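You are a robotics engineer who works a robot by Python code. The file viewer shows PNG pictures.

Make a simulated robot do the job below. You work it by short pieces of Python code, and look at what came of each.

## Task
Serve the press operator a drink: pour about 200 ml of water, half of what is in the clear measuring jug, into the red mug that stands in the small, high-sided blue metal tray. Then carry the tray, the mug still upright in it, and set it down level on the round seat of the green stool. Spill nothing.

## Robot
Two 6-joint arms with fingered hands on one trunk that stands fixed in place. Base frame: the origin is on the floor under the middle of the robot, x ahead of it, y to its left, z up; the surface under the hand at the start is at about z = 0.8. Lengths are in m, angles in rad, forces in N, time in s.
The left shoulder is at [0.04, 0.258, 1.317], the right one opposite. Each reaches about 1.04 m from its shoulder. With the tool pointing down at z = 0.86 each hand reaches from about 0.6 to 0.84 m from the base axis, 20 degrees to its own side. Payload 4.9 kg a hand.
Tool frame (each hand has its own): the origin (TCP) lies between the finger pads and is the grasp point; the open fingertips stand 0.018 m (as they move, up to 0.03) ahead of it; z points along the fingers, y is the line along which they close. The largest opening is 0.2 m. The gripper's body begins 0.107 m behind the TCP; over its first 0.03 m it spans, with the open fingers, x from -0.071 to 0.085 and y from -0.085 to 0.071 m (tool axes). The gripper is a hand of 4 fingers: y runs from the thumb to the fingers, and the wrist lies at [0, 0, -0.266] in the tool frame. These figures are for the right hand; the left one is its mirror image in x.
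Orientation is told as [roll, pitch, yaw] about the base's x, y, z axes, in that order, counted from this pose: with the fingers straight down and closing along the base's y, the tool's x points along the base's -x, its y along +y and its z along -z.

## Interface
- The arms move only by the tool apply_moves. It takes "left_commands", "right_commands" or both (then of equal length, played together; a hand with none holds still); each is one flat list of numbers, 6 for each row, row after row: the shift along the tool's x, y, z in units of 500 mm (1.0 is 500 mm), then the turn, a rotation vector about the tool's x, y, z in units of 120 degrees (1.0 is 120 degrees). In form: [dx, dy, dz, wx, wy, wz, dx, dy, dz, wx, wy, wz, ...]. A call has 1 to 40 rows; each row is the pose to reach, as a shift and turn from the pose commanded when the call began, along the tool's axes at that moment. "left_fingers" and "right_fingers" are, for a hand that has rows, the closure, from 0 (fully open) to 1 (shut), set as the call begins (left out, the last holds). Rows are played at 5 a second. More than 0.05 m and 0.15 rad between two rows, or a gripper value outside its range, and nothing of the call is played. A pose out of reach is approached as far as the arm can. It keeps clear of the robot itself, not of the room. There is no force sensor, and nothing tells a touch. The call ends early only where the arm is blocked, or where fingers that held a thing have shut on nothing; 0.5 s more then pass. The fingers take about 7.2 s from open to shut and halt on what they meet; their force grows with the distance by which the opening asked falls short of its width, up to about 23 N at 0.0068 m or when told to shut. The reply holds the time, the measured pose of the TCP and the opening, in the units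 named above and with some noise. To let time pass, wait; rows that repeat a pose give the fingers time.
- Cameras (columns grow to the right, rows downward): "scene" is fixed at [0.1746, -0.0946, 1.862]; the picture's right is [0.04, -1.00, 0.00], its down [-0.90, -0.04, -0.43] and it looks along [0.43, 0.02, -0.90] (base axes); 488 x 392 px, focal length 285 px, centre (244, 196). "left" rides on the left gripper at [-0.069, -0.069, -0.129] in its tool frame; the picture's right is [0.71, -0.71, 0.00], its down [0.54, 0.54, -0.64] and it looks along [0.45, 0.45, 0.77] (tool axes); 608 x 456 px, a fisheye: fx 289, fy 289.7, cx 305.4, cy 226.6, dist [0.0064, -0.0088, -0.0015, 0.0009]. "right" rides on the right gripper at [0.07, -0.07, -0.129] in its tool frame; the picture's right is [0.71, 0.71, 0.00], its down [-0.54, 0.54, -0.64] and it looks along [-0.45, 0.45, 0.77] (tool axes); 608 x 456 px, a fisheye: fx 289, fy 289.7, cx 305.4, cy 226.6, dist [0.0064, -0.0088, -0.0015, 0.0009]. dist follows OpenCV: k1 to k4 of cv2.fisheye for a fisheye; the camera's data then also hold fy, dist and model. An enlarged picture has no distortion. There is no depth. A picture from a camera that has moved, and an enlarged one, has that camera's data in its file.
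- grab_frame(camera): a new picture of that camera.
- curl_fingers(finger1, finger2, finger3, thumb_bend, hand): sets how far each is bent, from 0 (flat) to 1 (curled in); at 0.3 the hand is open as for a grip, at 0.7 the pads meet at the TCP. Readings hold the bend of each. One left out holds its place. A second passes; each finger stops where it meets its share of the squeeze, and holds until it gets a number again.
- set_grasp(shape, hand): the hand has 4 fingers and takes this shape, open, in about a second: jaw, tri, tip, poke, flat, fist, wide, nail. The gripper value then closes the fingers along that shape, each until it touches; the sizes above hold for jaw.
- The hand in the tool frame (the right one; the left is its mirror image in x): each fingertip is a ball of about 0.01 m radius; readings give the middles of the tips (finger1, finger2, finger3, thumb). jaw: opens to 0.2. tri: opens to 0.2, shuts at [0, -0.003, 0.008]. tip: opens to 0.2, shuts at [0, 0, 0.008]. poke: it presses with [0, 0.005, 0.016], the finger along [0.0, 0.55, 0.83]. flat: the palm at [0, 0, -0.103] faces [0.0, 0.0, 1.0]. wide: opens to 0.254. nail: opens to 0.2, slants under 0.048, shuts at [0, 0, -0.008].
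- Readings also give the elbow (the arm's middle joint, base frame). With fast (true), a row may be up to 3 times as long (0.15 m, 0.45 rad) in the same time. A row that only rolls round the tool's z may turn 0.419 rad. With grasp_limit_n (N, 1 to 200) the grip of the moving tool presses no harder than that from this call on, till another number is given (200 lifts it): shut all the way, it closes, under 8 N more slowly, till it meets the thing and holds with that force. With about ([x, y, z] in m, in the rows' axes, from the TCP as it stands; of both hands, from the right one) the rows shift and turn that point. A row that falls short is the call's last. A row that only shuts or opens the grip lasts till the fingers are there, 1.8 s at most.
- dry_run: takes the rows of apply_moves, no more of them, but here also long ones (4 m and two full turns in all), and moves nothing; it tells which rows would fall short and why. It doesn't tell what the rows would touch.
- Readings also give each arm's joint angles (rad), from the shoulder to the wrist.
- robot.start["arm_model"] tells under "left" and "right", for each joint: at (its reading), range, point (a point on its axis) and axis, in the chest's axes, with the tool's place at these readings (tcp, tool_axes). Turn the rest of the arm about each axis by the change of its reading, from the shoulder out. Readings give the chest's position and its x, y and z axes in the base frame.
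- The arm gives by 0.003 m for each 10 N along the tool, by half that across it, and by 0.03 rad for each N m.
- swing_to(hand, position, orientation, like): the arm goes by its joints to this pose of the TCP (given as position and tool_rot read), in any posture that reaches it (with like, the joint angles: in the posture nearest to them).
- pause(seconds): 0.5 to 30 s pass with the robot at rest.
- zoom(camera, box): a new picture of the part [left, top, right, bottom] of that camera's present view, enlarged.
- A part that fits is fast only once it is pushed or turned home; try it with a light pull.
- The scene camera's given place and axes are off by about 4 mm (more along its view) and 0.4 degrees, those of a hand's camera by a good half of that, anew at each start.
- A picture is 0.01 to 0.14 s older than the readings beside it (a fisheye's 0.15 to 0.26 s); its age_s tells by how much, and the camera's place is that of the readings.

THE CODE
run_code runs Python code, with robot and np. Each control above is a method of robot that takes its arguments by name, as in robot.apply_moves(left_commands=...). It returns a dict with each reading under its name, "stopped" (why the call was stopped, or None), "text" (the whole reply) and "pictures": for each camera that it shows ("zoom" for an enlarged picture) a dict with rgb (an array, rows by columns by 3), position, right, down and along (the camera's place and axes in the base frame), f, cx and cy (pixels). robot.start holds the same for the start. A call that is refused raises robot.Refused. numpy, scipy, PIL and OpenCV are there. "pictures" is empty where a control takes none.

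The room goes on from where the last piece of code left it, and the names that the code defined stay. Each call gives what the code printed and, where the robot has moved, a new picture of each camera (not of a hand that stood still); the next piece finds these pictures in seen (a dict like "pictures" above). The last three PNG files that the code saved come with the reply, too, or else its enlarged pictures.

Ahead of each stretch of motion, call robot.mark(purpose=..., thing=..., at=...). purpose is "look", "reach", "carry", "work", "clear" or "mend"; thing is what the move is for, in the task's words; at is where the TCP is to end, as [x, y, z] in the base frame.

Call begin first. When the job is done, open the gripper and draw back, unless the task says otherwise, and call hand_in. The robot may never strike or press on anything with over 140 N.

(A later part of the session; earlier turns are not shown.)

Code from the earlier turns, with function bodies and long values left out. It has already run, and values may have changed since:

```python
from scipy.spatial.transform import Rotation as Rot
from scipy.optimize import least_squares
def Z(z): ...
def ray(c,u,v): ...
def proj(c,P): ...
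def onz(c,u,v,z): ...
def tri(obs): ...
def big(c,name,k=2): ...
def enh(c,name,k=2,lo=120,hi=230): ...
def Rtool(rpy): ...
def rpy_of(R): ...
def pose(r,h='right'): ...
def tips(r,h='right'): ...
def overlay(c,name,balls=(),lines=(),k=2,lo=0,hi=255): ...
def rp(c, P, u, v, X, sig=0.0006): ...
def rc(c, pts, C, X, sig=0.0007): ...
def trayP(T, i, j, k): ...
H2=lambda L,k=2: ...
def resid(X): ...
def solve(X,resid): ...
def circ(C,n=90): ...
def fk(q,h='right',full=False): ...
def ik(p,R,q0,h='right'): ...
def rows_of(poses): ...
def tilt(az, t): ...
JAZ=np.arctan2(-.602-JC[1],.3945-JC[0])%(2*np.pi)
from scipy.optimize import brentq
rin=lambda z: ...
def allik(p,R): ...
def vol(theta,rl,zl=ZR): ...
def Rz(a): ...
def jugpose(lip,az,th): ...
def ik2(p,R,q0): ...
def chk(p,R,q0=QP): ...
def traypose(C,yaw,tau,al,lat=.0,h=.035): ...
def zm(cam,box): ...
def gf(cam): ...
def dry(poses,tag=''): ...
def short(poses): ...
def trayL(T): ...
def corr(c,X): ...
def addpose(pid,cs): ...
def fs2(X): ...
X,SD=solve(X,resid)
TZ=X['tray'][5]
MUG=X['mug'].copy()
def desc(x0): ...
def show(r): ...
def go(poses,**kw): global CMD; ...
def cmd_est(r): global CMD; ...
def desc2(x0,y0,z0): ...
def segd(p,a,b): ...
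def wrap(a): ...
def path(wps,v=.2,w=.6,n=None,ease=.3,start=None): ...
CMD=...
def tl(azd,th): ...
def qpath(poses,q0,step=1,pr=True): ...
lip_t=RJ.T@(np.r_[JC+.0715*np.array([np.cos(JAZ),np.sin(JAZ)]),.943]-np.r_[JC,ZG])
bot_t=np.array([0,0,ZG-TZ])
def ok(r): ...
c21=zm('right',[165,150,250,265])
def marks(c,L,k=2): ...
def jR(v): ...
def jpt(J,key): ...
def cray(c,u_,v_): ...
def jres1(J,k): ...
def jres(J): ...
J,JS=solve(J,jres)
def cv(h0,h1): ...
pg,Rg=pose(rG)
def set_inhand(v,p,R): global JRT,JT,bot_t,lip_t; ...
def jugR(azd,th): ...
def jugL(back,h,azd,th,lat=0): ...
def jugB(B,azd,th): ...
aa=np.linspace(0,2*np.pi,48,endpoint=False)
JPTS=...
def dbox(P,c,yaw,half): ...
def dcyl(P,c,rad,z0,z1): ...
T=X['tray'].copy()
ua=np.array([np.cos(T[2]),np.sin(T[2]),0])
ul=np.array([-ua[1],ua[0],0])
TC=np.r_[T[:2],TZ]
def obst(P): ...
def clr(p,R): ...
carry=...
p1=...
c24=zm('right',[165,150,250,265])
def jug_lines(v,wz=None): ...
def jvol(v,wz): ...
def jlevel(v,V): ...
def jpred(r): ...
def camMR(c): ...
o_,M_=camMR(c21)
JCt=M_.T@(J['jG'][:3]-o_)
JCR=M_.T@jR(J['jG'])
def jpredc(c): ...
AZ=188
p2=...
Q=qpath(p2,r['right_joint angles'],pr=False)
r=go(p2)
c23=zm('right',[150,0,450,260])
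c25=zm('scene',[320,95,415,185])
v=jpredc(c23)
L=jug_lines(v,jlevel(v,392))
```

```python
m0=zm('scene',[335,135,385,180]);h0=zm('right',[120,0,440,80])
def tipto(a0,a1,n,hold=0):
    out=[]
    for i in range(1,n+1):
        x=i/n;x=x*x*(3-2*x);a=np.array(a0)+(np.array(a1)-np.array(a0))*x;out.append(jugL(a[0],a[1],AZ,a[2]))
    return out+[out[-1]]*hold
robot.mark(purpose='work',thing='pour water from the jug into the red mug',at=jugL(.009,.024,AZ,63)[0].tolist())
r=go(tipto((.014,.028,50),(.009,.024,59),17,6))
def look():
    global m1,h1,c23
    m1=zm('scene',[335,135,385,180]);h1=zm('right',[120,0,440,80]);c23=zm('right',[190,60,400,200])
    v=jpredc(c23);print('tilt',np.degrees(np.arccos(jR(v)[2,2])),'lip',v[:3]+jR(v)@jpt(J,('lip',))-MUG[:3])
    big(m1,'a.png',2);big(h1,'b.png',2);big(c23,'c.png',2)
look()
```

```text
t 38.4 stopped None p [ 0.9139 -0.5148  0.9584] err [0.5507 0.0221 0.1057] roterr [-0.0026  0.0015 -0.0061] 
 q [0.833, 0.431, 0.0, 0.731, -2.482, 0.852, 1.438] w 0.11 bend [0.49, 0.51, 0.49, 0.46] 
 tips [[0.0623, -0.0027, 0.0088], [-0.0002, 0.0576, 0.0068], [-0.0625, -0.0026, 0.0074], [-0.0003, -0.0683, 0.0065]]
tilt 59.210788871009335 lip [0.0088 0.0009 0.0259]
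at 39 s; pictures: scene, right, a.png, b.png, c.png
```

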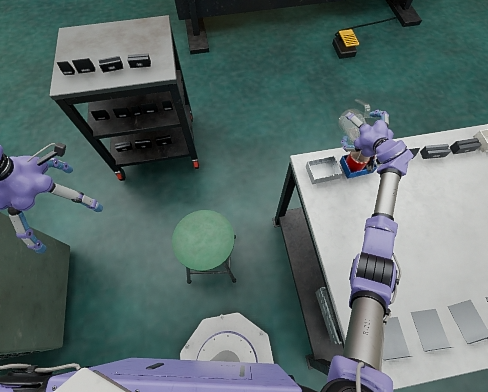

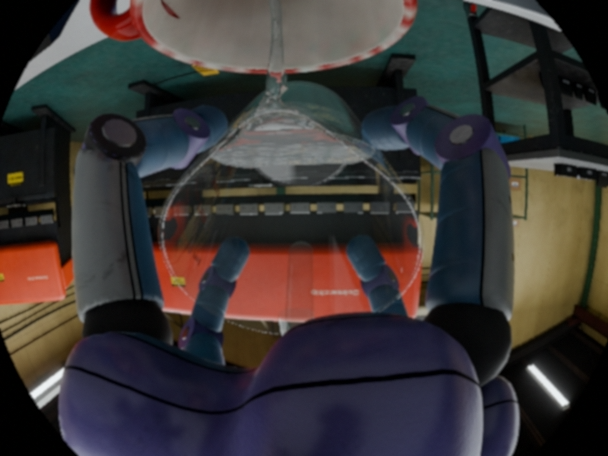

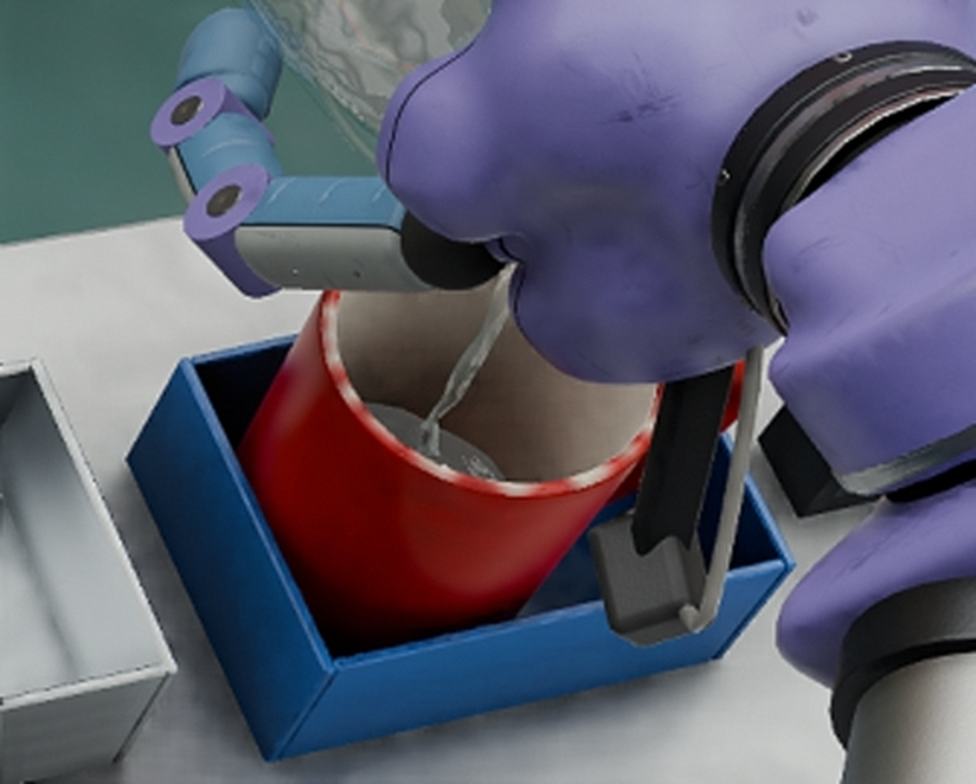

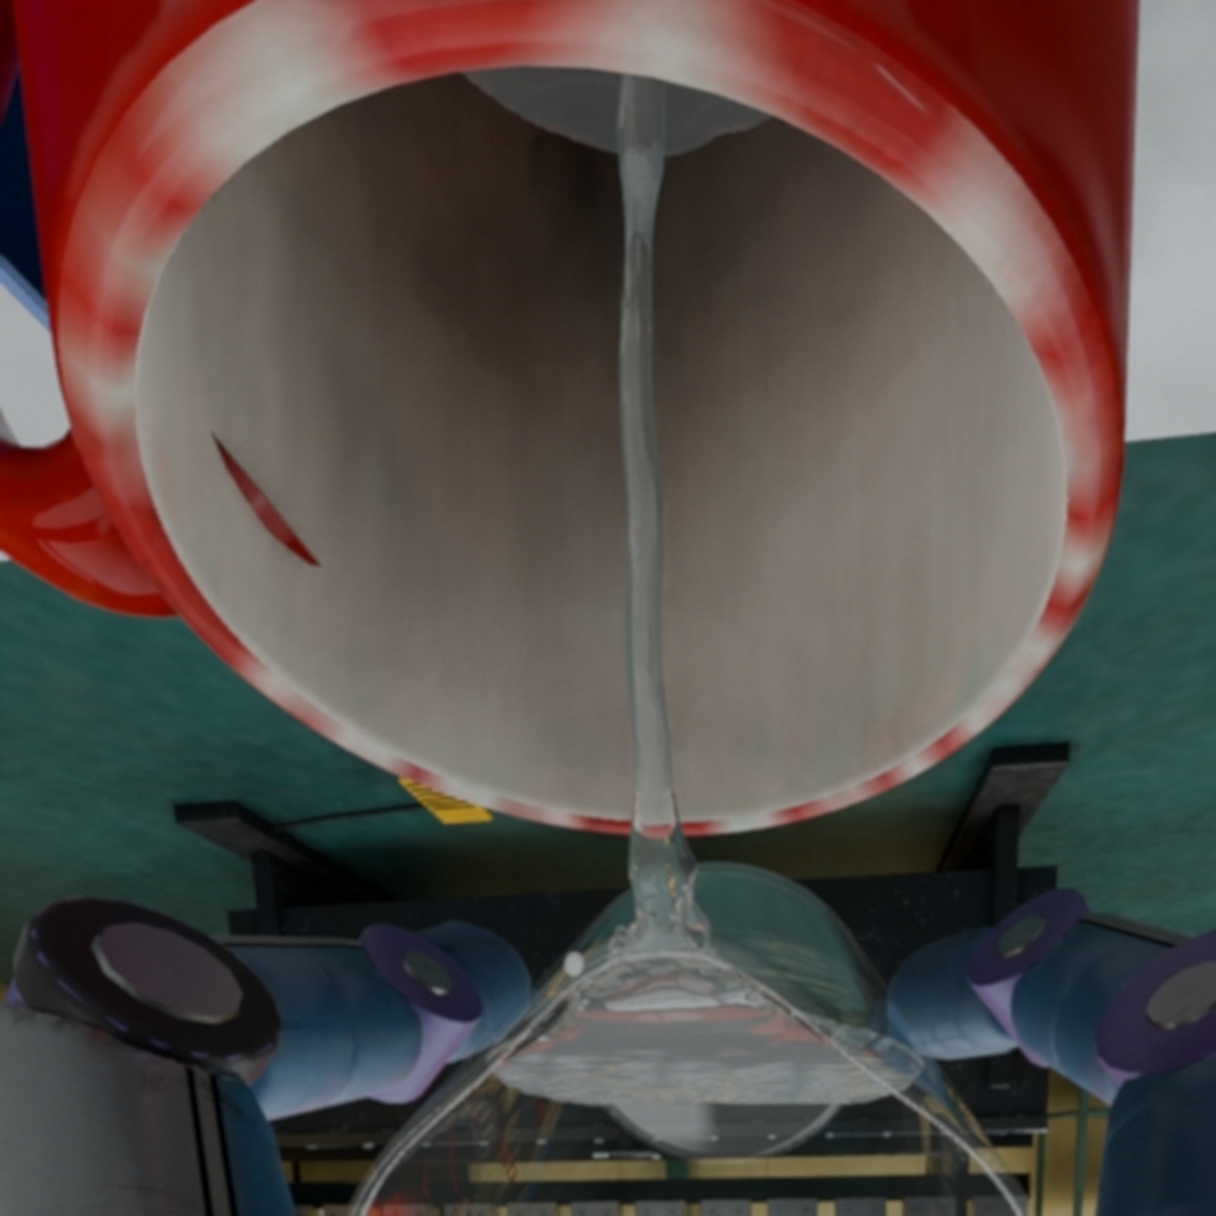

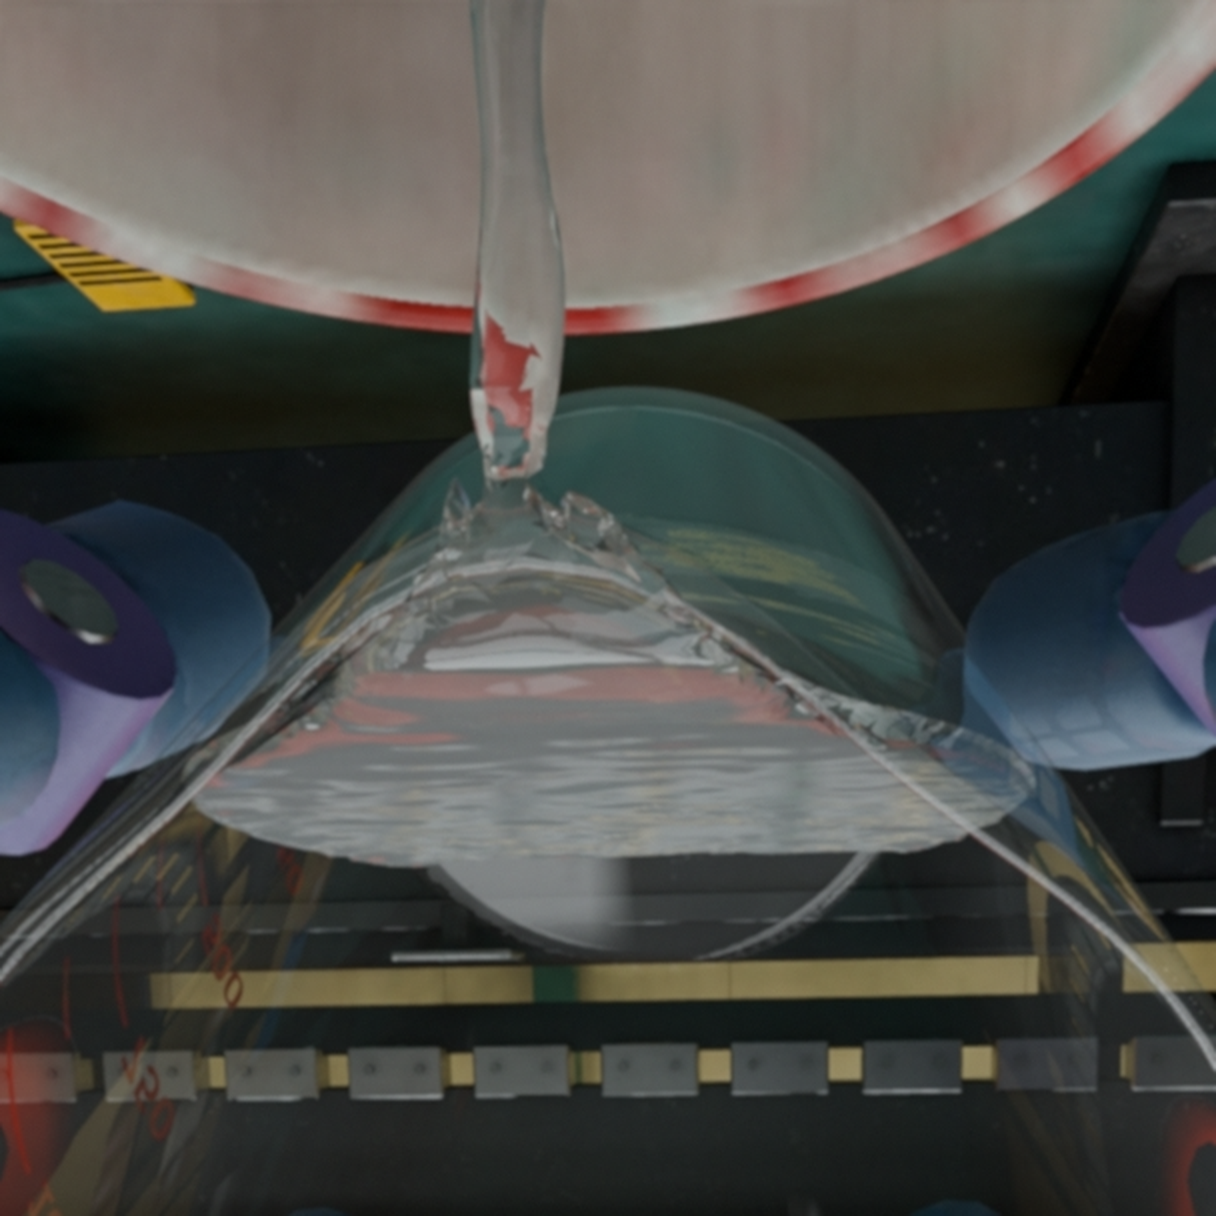

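```python
def muglevel(c,pts,rad=.0345,M=None):
    cc=corr(c,X);out=[];M=MUG if M is None else M
    for u_,v_ in pts:
        o,d=ray(cc,u_/2,v_/2);q=o[:2]-M[:2];A=d[:2]@d[:2];B=q@d[:2];C=q@q-rad**2;t=(-B+np.sqrt(B*B-A*C))/A;out.append(M[2]-(o+t*d)[2])
    return np.array(out)*1000
def jugvol(c,chord):
    v=jpredc(c);R=jR(v);cc=corr(c,X);zs=[]
    for u_,v_ in chord:
        o,d=ray(cc,u_/2,v_/2);t=(.004-R[:,2]@(o-v[:3]))/(R[:,2]@d);zs.append((o+t*d)[2])
    return jvol(v,np.mean(zs)),np.mean(zs)-(v[:3]+R@jpt(J,('lip',)))[2]
print(muglevel(m1,[(375,403),(400,407),(460,438),(490,460)]),muglevel(h1,[(530,121),(600,150),(680,153),(740,130)]))
print(jugvol(c23,[(480,860),(650,855),(850,851)]))
look()
```

```text
[75.9798 75.9671 77.5605 76.4499] [71.3914 71.3041 71.4262 71.9296]
(np.float64(356.06553731790746), np.float64(0.007259175000735918))
tilt 59.21607659776187 lip [0.0089 0.0009 0.026 ]
at 42 s; pictures: a.png, b.png, c.png
```

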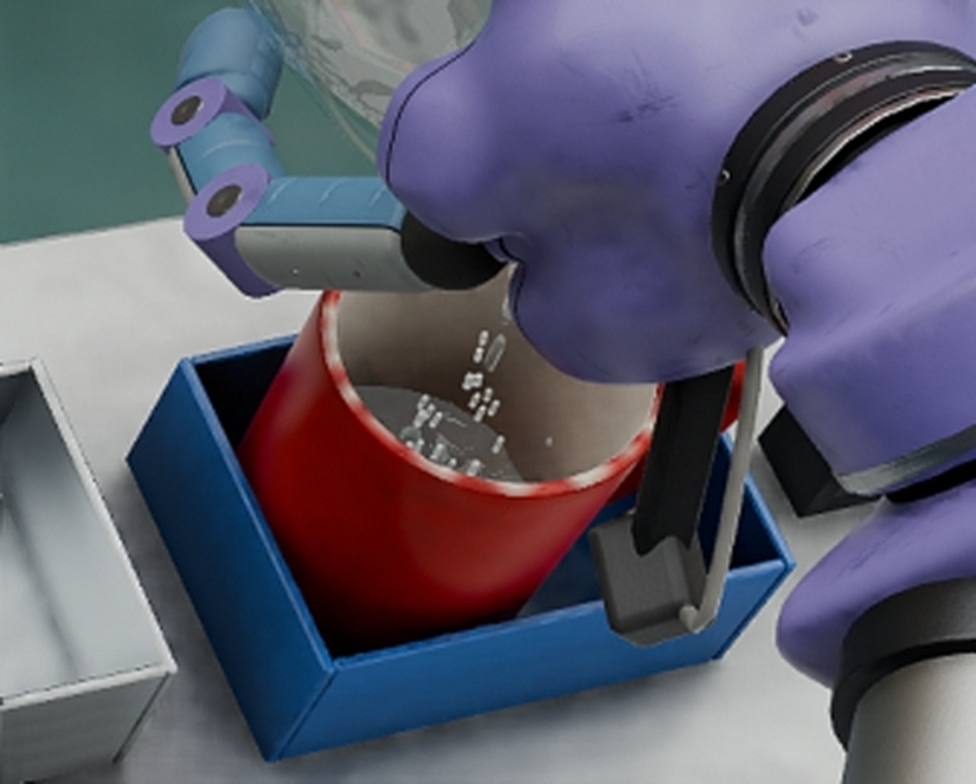

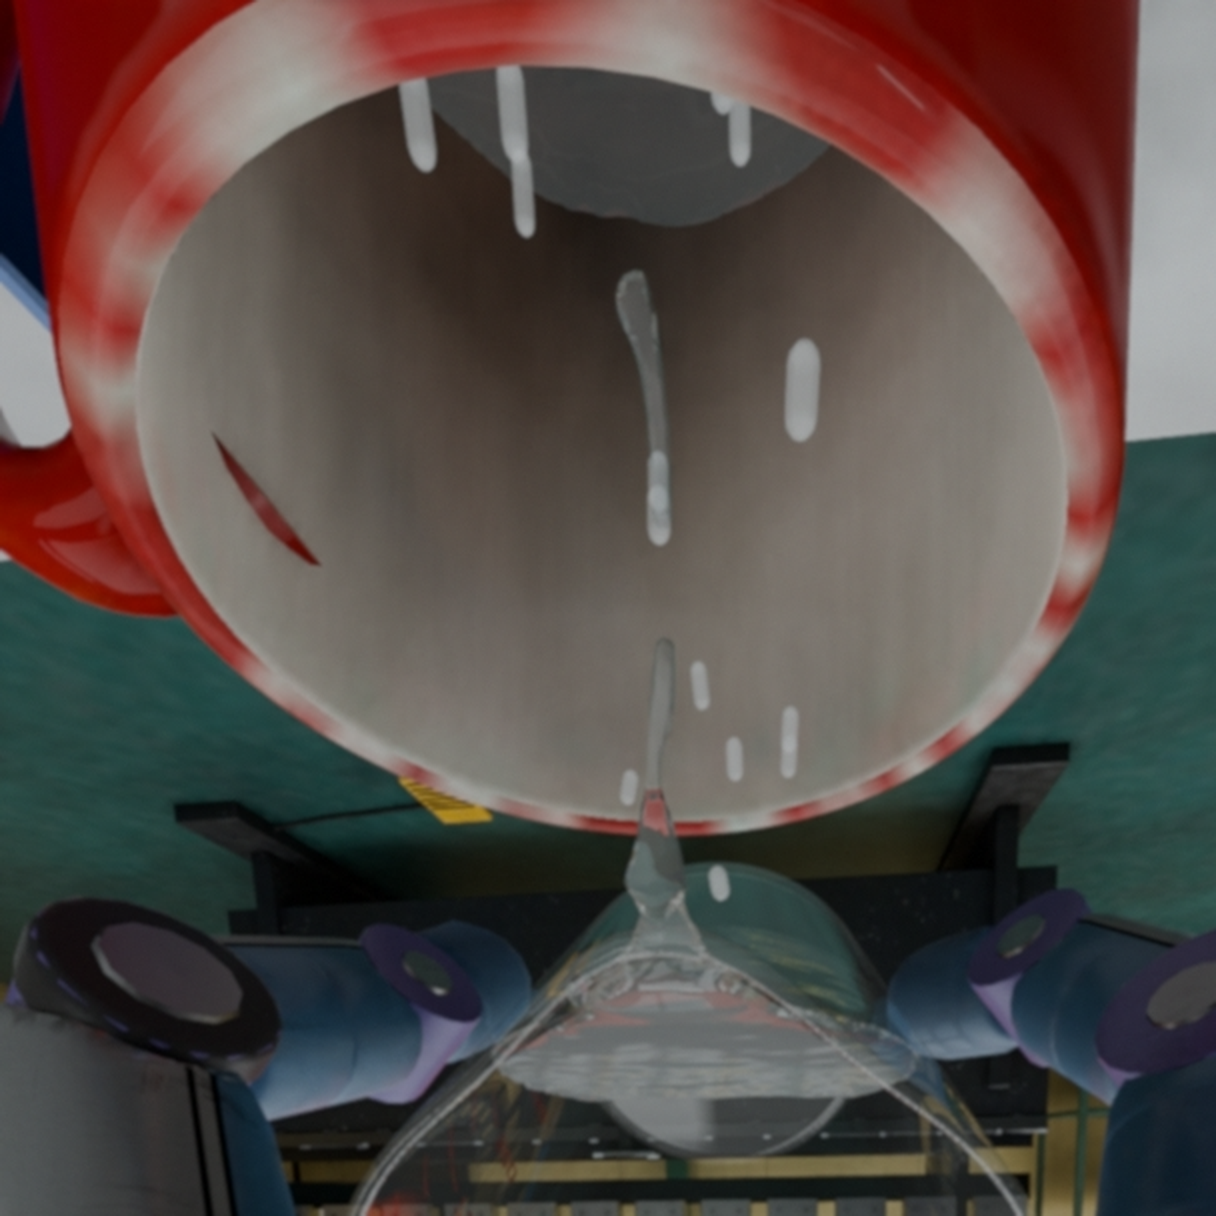

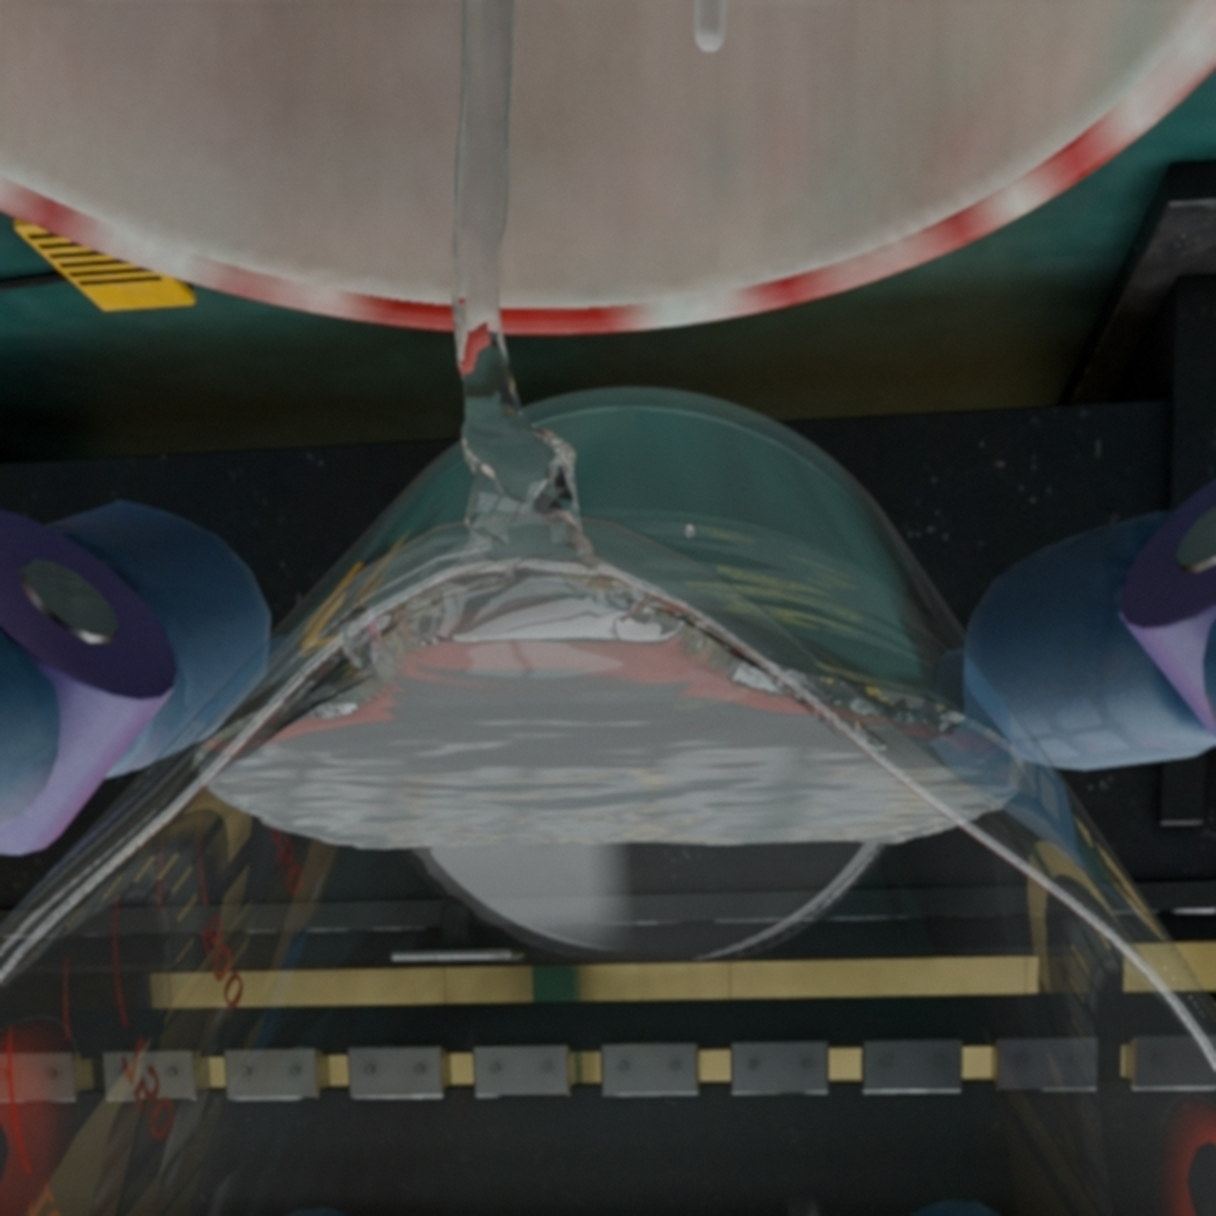

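```python
print(muglevel(m1,[(365,386),(400,389),(450,405),(500,440)]),muglevel(h1,[(470,140),(560,205),(680,226),(780,187)]))
print(jugvol(c23,[(480,846),(650,844),(850,843)]))
r=go(tipto((.009,.024,59),(.008,.021,64),11,6))
look()
```

```text
[68.6168 68.8159 68.7022 68.361 ] [65.2648 64.1878 63.834  64.0021]
(np.float64(332.17726806048665), np.float64(0.005435209557824616))
t 48.7 stopped None p [ 0.9084 -0.5153  0.9613] err [-0.0891  0.2052 -0.8686] roterr [-0.0009 -0.0019 -0.0046] 
 q [0.759, 0.447, 0.0, 0.803, -2.34, 0.766, 1.405] w 0.1095 bend [0.49, 0.51, 0.49, 0.46] 
 tips [[0.0623, -0.0027, 0.0088], [-0.0002, 0.0576, 0.0068], [-0.0625, -0.0026, 0.0074], [-0.0003, -0.0683, 0.0065]]
tilt 64.23248252288641 lip [0.0075 0.0005 0.0215]
at 49 s; pictures: scene, right, a.png, b.png, c.png
```

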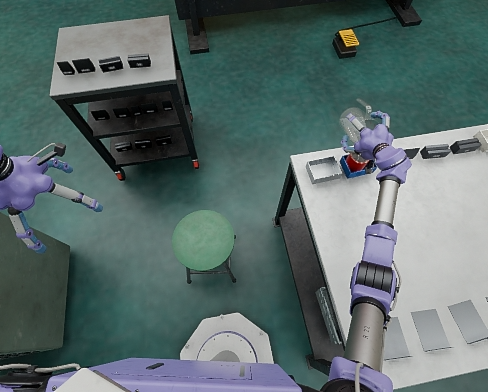

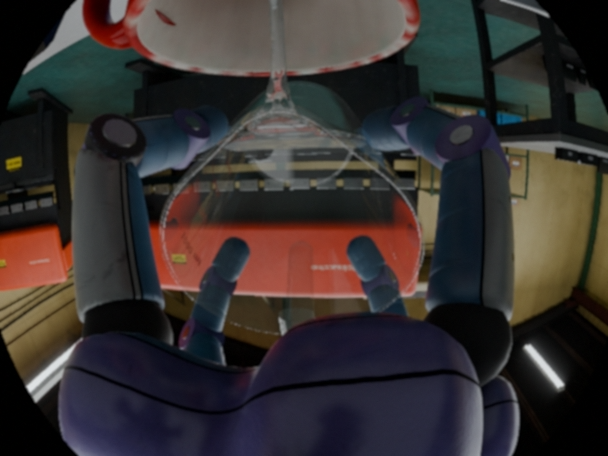

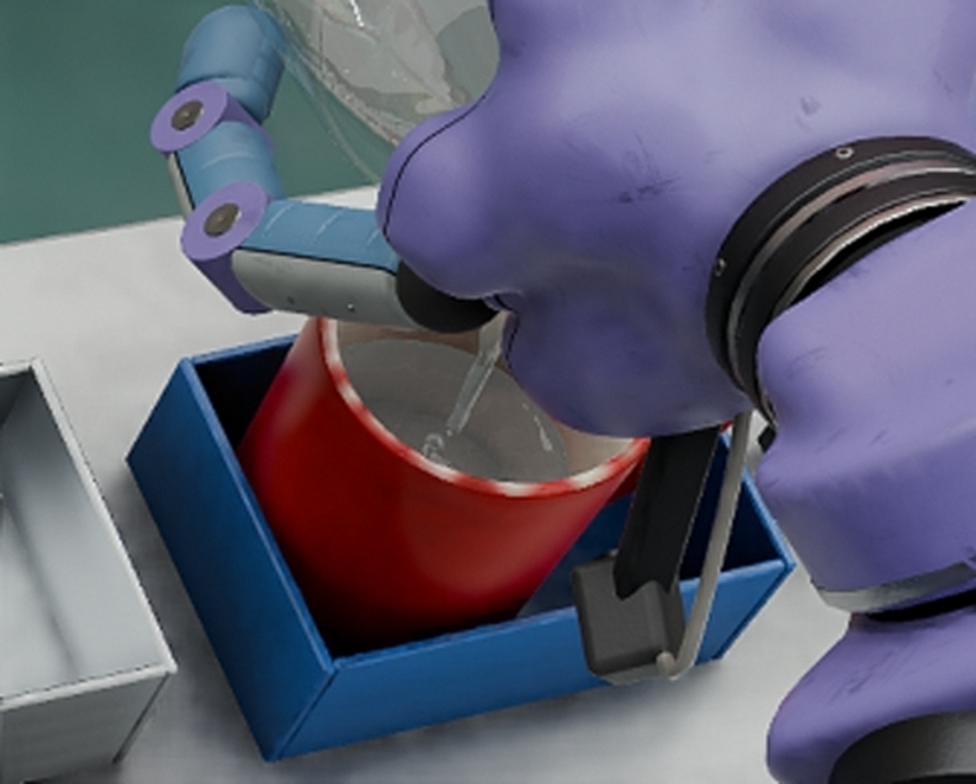

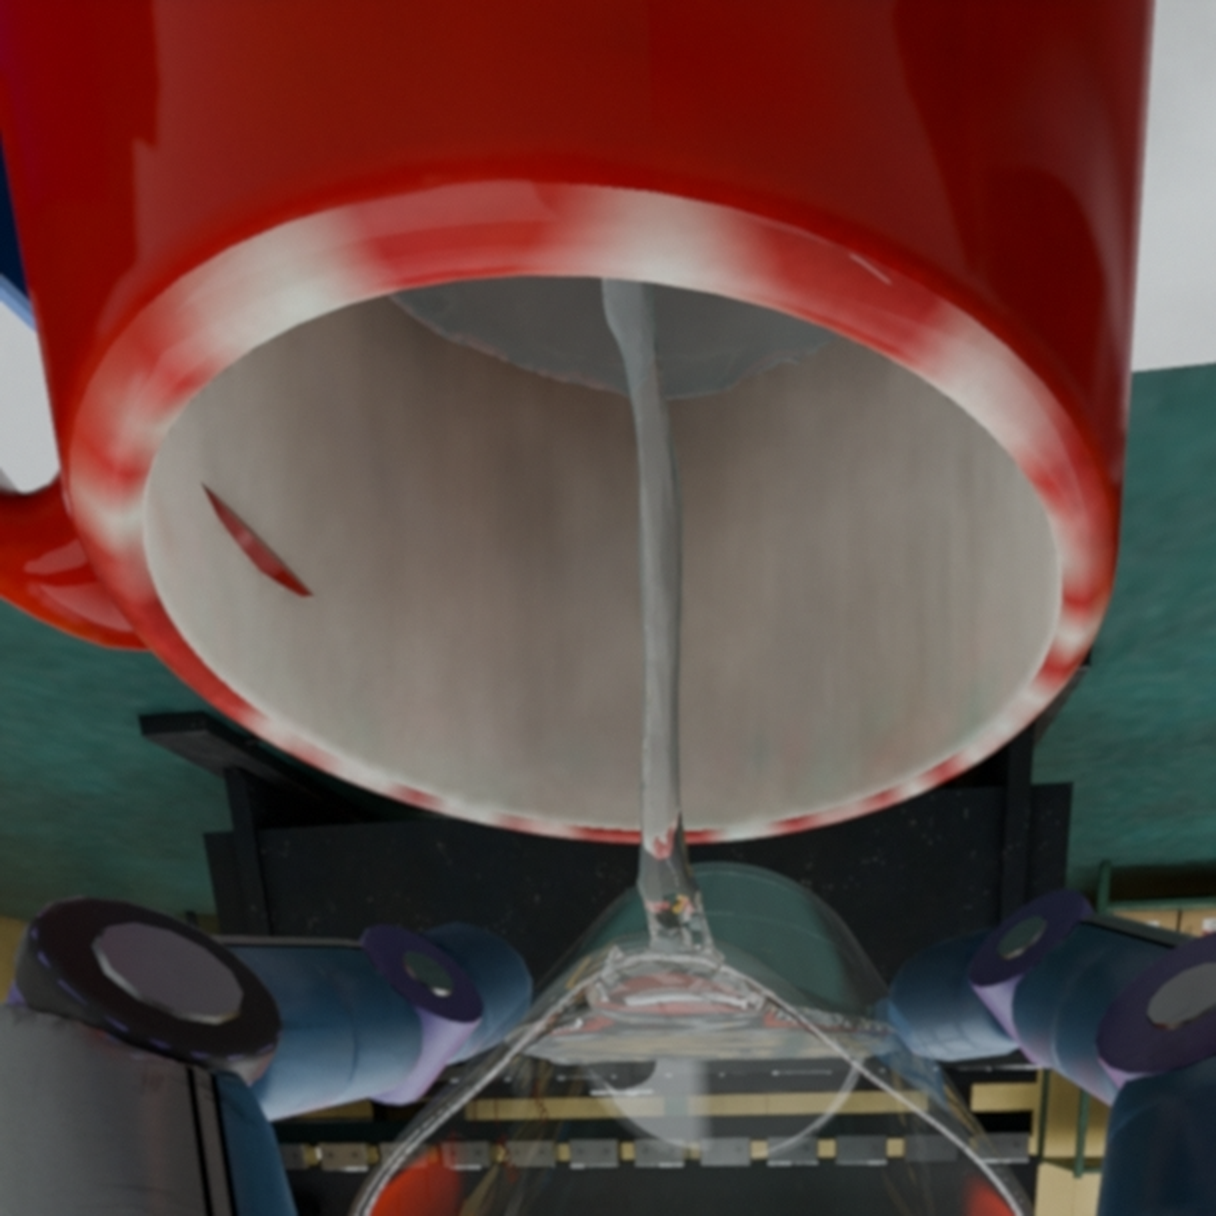

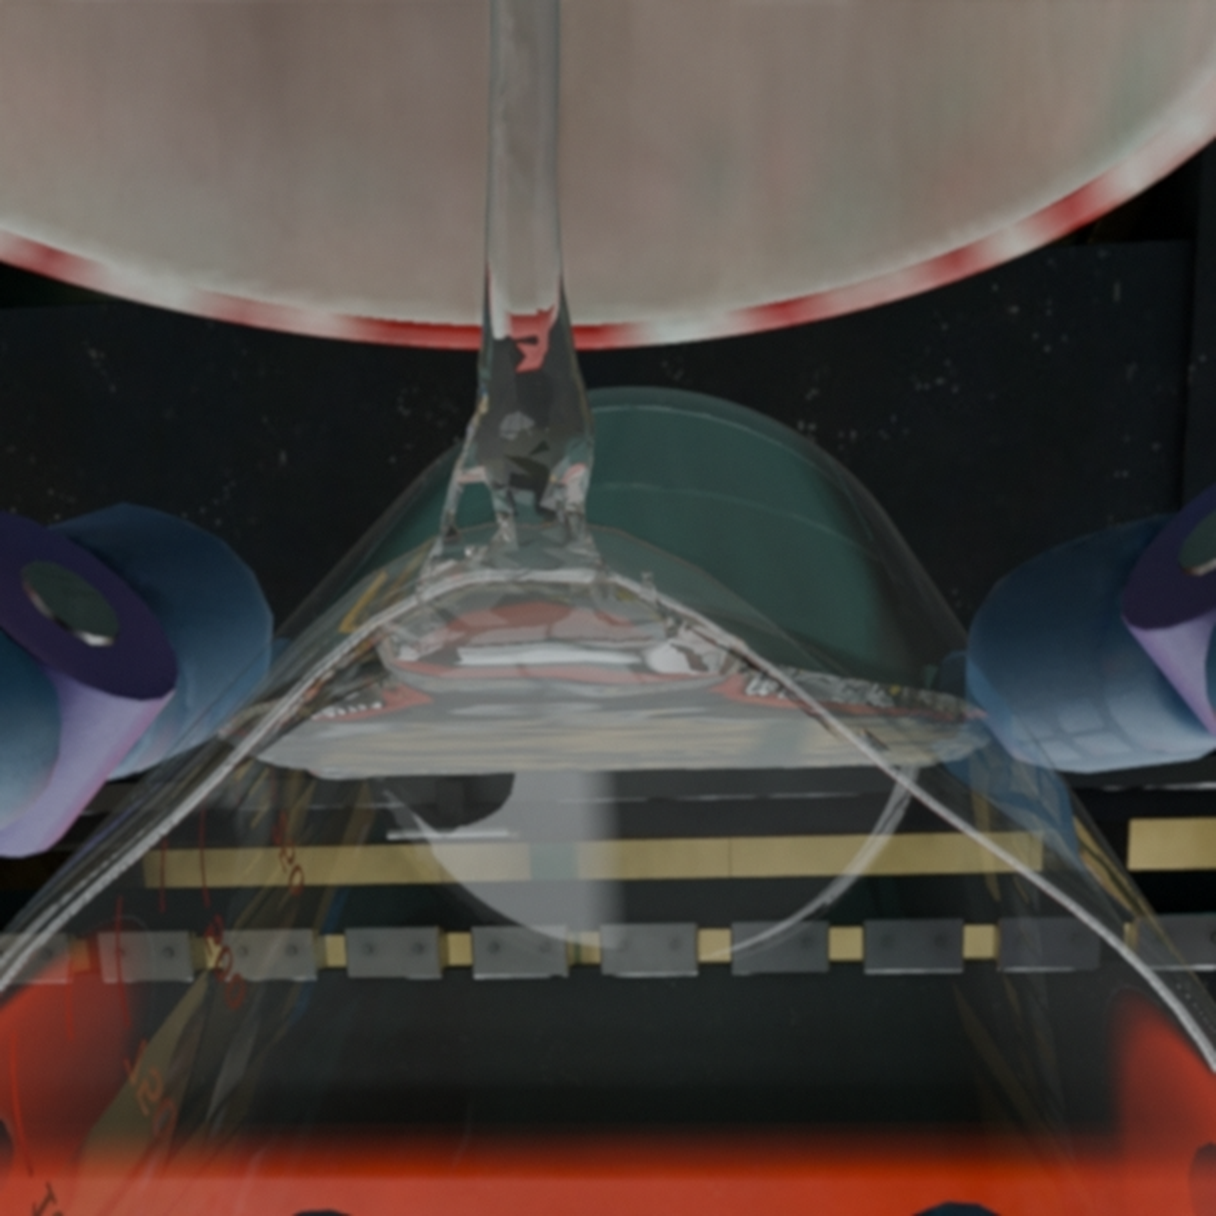

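```python
print(muglevel(m1,[(355,343),(385,338),(440,345),(565,455)]),muglevel(h1,[(450,338),(560,378),(690,398),(780,363)]))
print(jugvol(c23,[(420,775),(650,770),(850,768)]))
look()
```

```text
[46.7872 47.2652 48.5039 48.76  ] [43.3835 44.5435 43.8057 44.7447]
(np.float64(254.23064804075858), np.float64(0.008115248189051627))
tilt 64.2435677613833 lip [0.0075 0.0005 0.0216]
at 52 s; pictures: a.png, b.png, c.png
```

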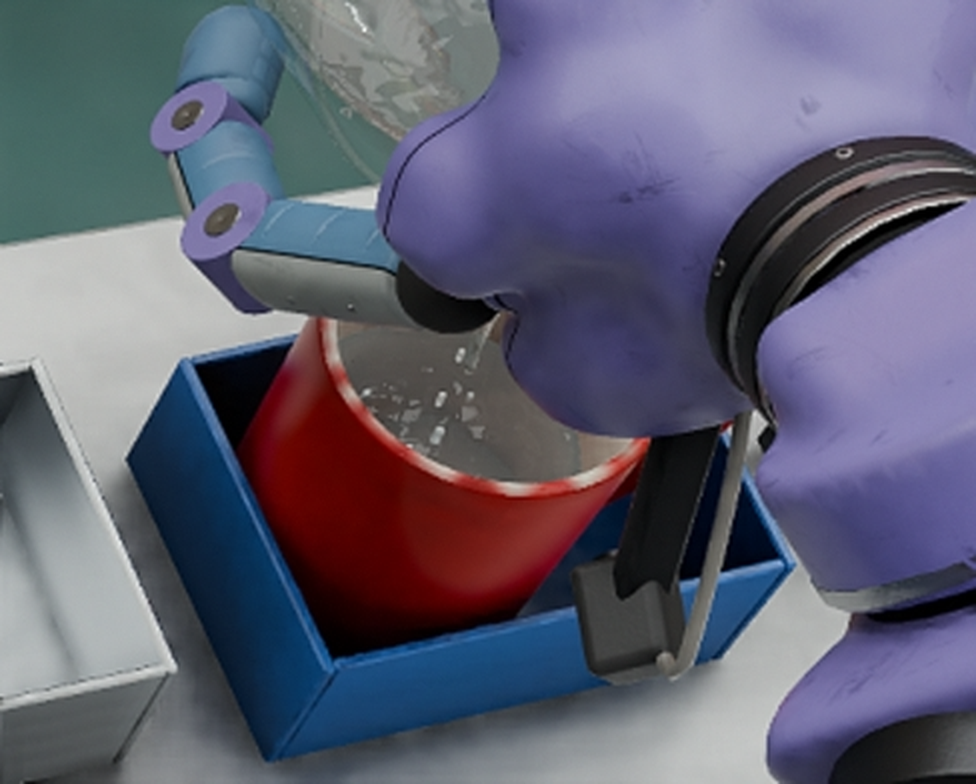

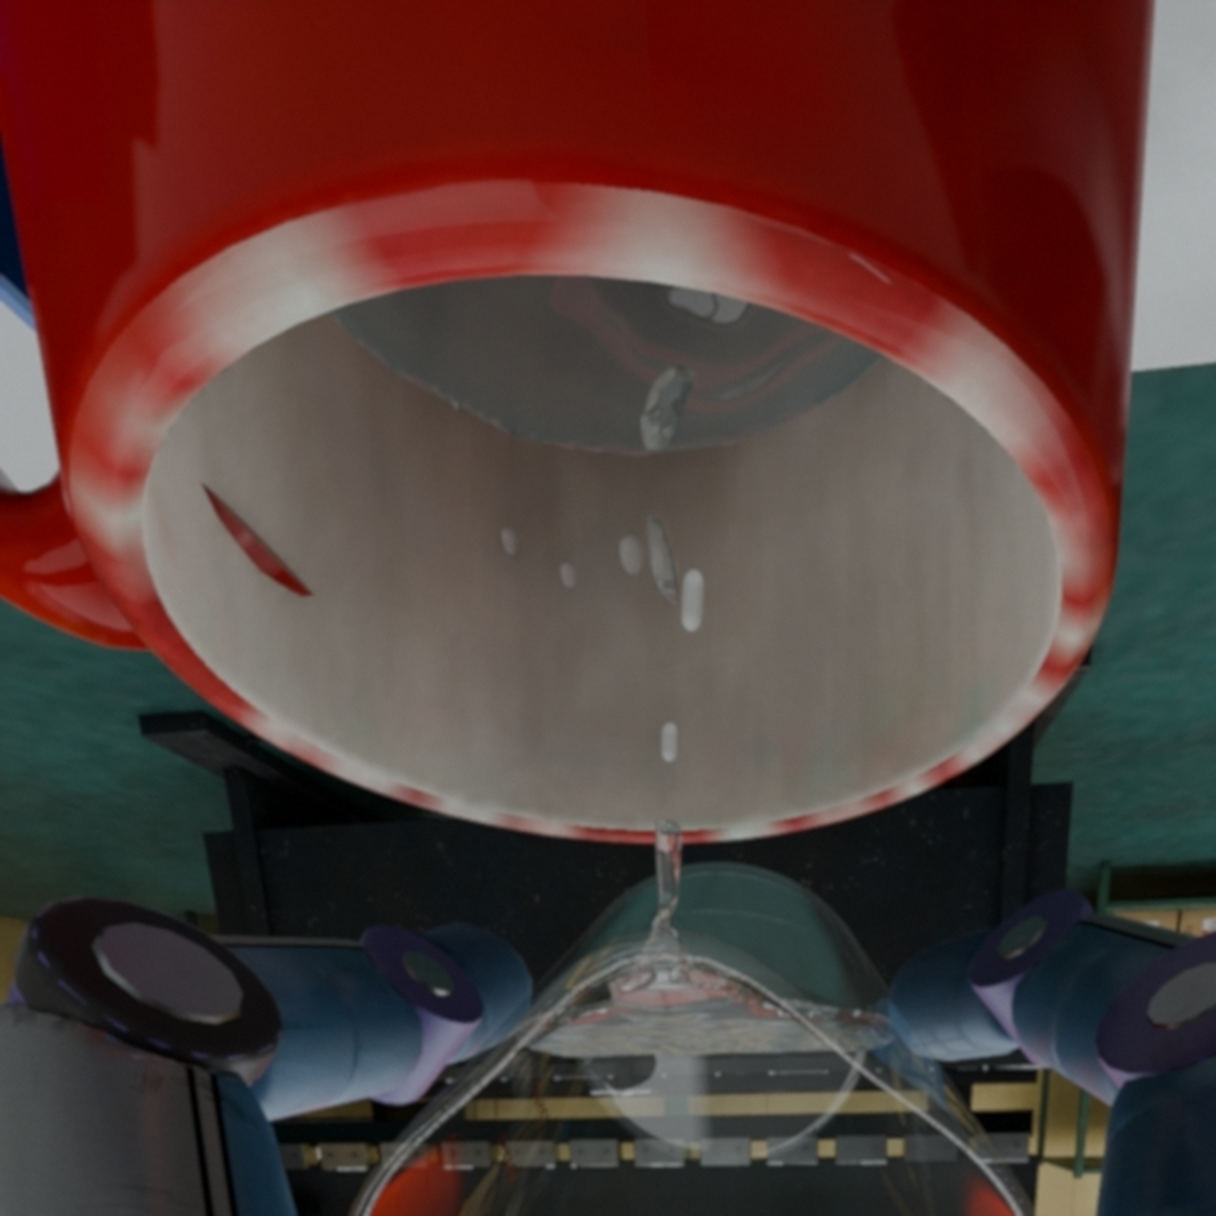

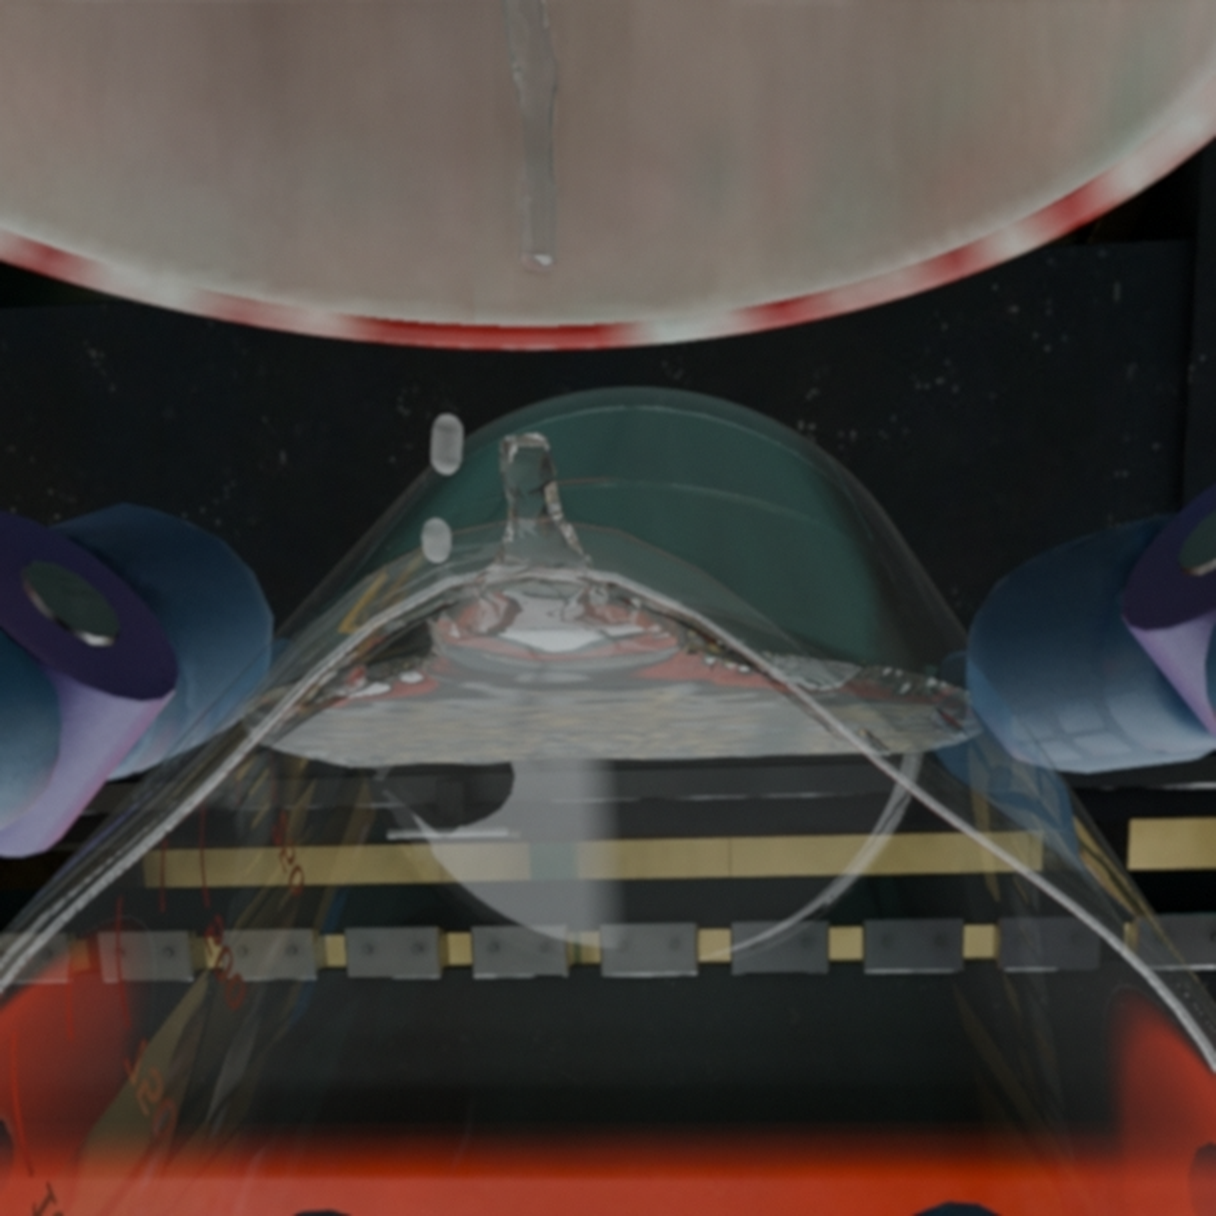

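```python
cc=corr(h1,X)
inner=H2([(143,520),(190,400),(300,325),(430,283),(570,275),(700,292),(850,350),(980,440),(1055,550),(1050,640),(950,750),(820,812),(680,829),(520,813),(380,768),(250,690),(175,605)])
outer=H2([(680,843),(520,828),(820,828),(950,772),(380,787),(240,715)])
def rimres(x):
    C=circ([x[0],x[1],x[2],x[3]],720);out=[]
    for L,sg in((inner,1),(outer,1)):
        for u_,v_ in L:
            o,d=ray(cc,u_,v_);q=C-o;out.append(np.linalg.norm(q-np.outer(q@d,d),axis=1).min()-x[4])
    for u_,v_ in H2([(1155,10),(1133,360),(5,130),(50,390)]):
        o,d=ray(cc,u_,v_);n=np.array([-d[1],d[0]])/np.hypot(*d[:2]);out.append(abs((x[:2]-o[:2])@n)-.04)
    out.append((x[3]+x[4]-.04)*3)
    return np.array(out)*1000
f=least_squares(rimres,[MUG[0],MUG[1],MUG[2],.0378,.0022],x_scale=.001);print(f.x,f.fun)
Mh=np.r_[f.x[:2],f.x[2]+f.x[4]];ri=f.x[3]-f.x[4]
for rad in(ri,ri-.001,ri-.002):
    print(rad,muglevel(h1,[(345,330),(400,372),(520,437),(630,455),(740,438),(830,398),(875,370)],rad,Mh),muglevel(m1,[(350,329),(580,440),(579,465)],rad))
print(jugvol(c23,[(420,764),(650,758),(850,755)]))
m1=zm('scene',[335,135,385,180]);h1=zm('right',[120,0,440,80]);big(h1,'b.png');enh(m0,'a.png',2,0,150)
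```

```text
[ 0.8285 -0.5324  0.8948  0.0385  0.0013] [ 0.0233 -0.0991 -0.0933 -0.2023 -0.1539 -0.0741  0.2862  0.5801  0.509
  0.3553  0.0395 -1.0269 -0.888  -0.3865  0.116   0.4277  0.4974  0.1032
 -0.361   0.366  -0.5607 -0.7472 -0.5504  0.0459  0.4797  0.4674  0.7063
 -0.6146]
0.0372170812652129 [44.5798 44.8018 44.845  45.5112 46.0997 46.0829 45.6412] [44.1532 45.1787 48.6281]
0.0362170812652129 [43.6367 43.9586 44.1281 44.8232 45.3677 45.2441 44.7124] [41.9428 43.3629 46.4836]
0.0352170812652129 [42.6775 43.1068 43.4097 44.1351 44.634  44.3979 43.7694] [39.5849 41.4859 44.2111]
(np.float64(231.74204549872556), np.float64(0.006209287708618838))
at 55 s; pictures: b.png, a.png
```

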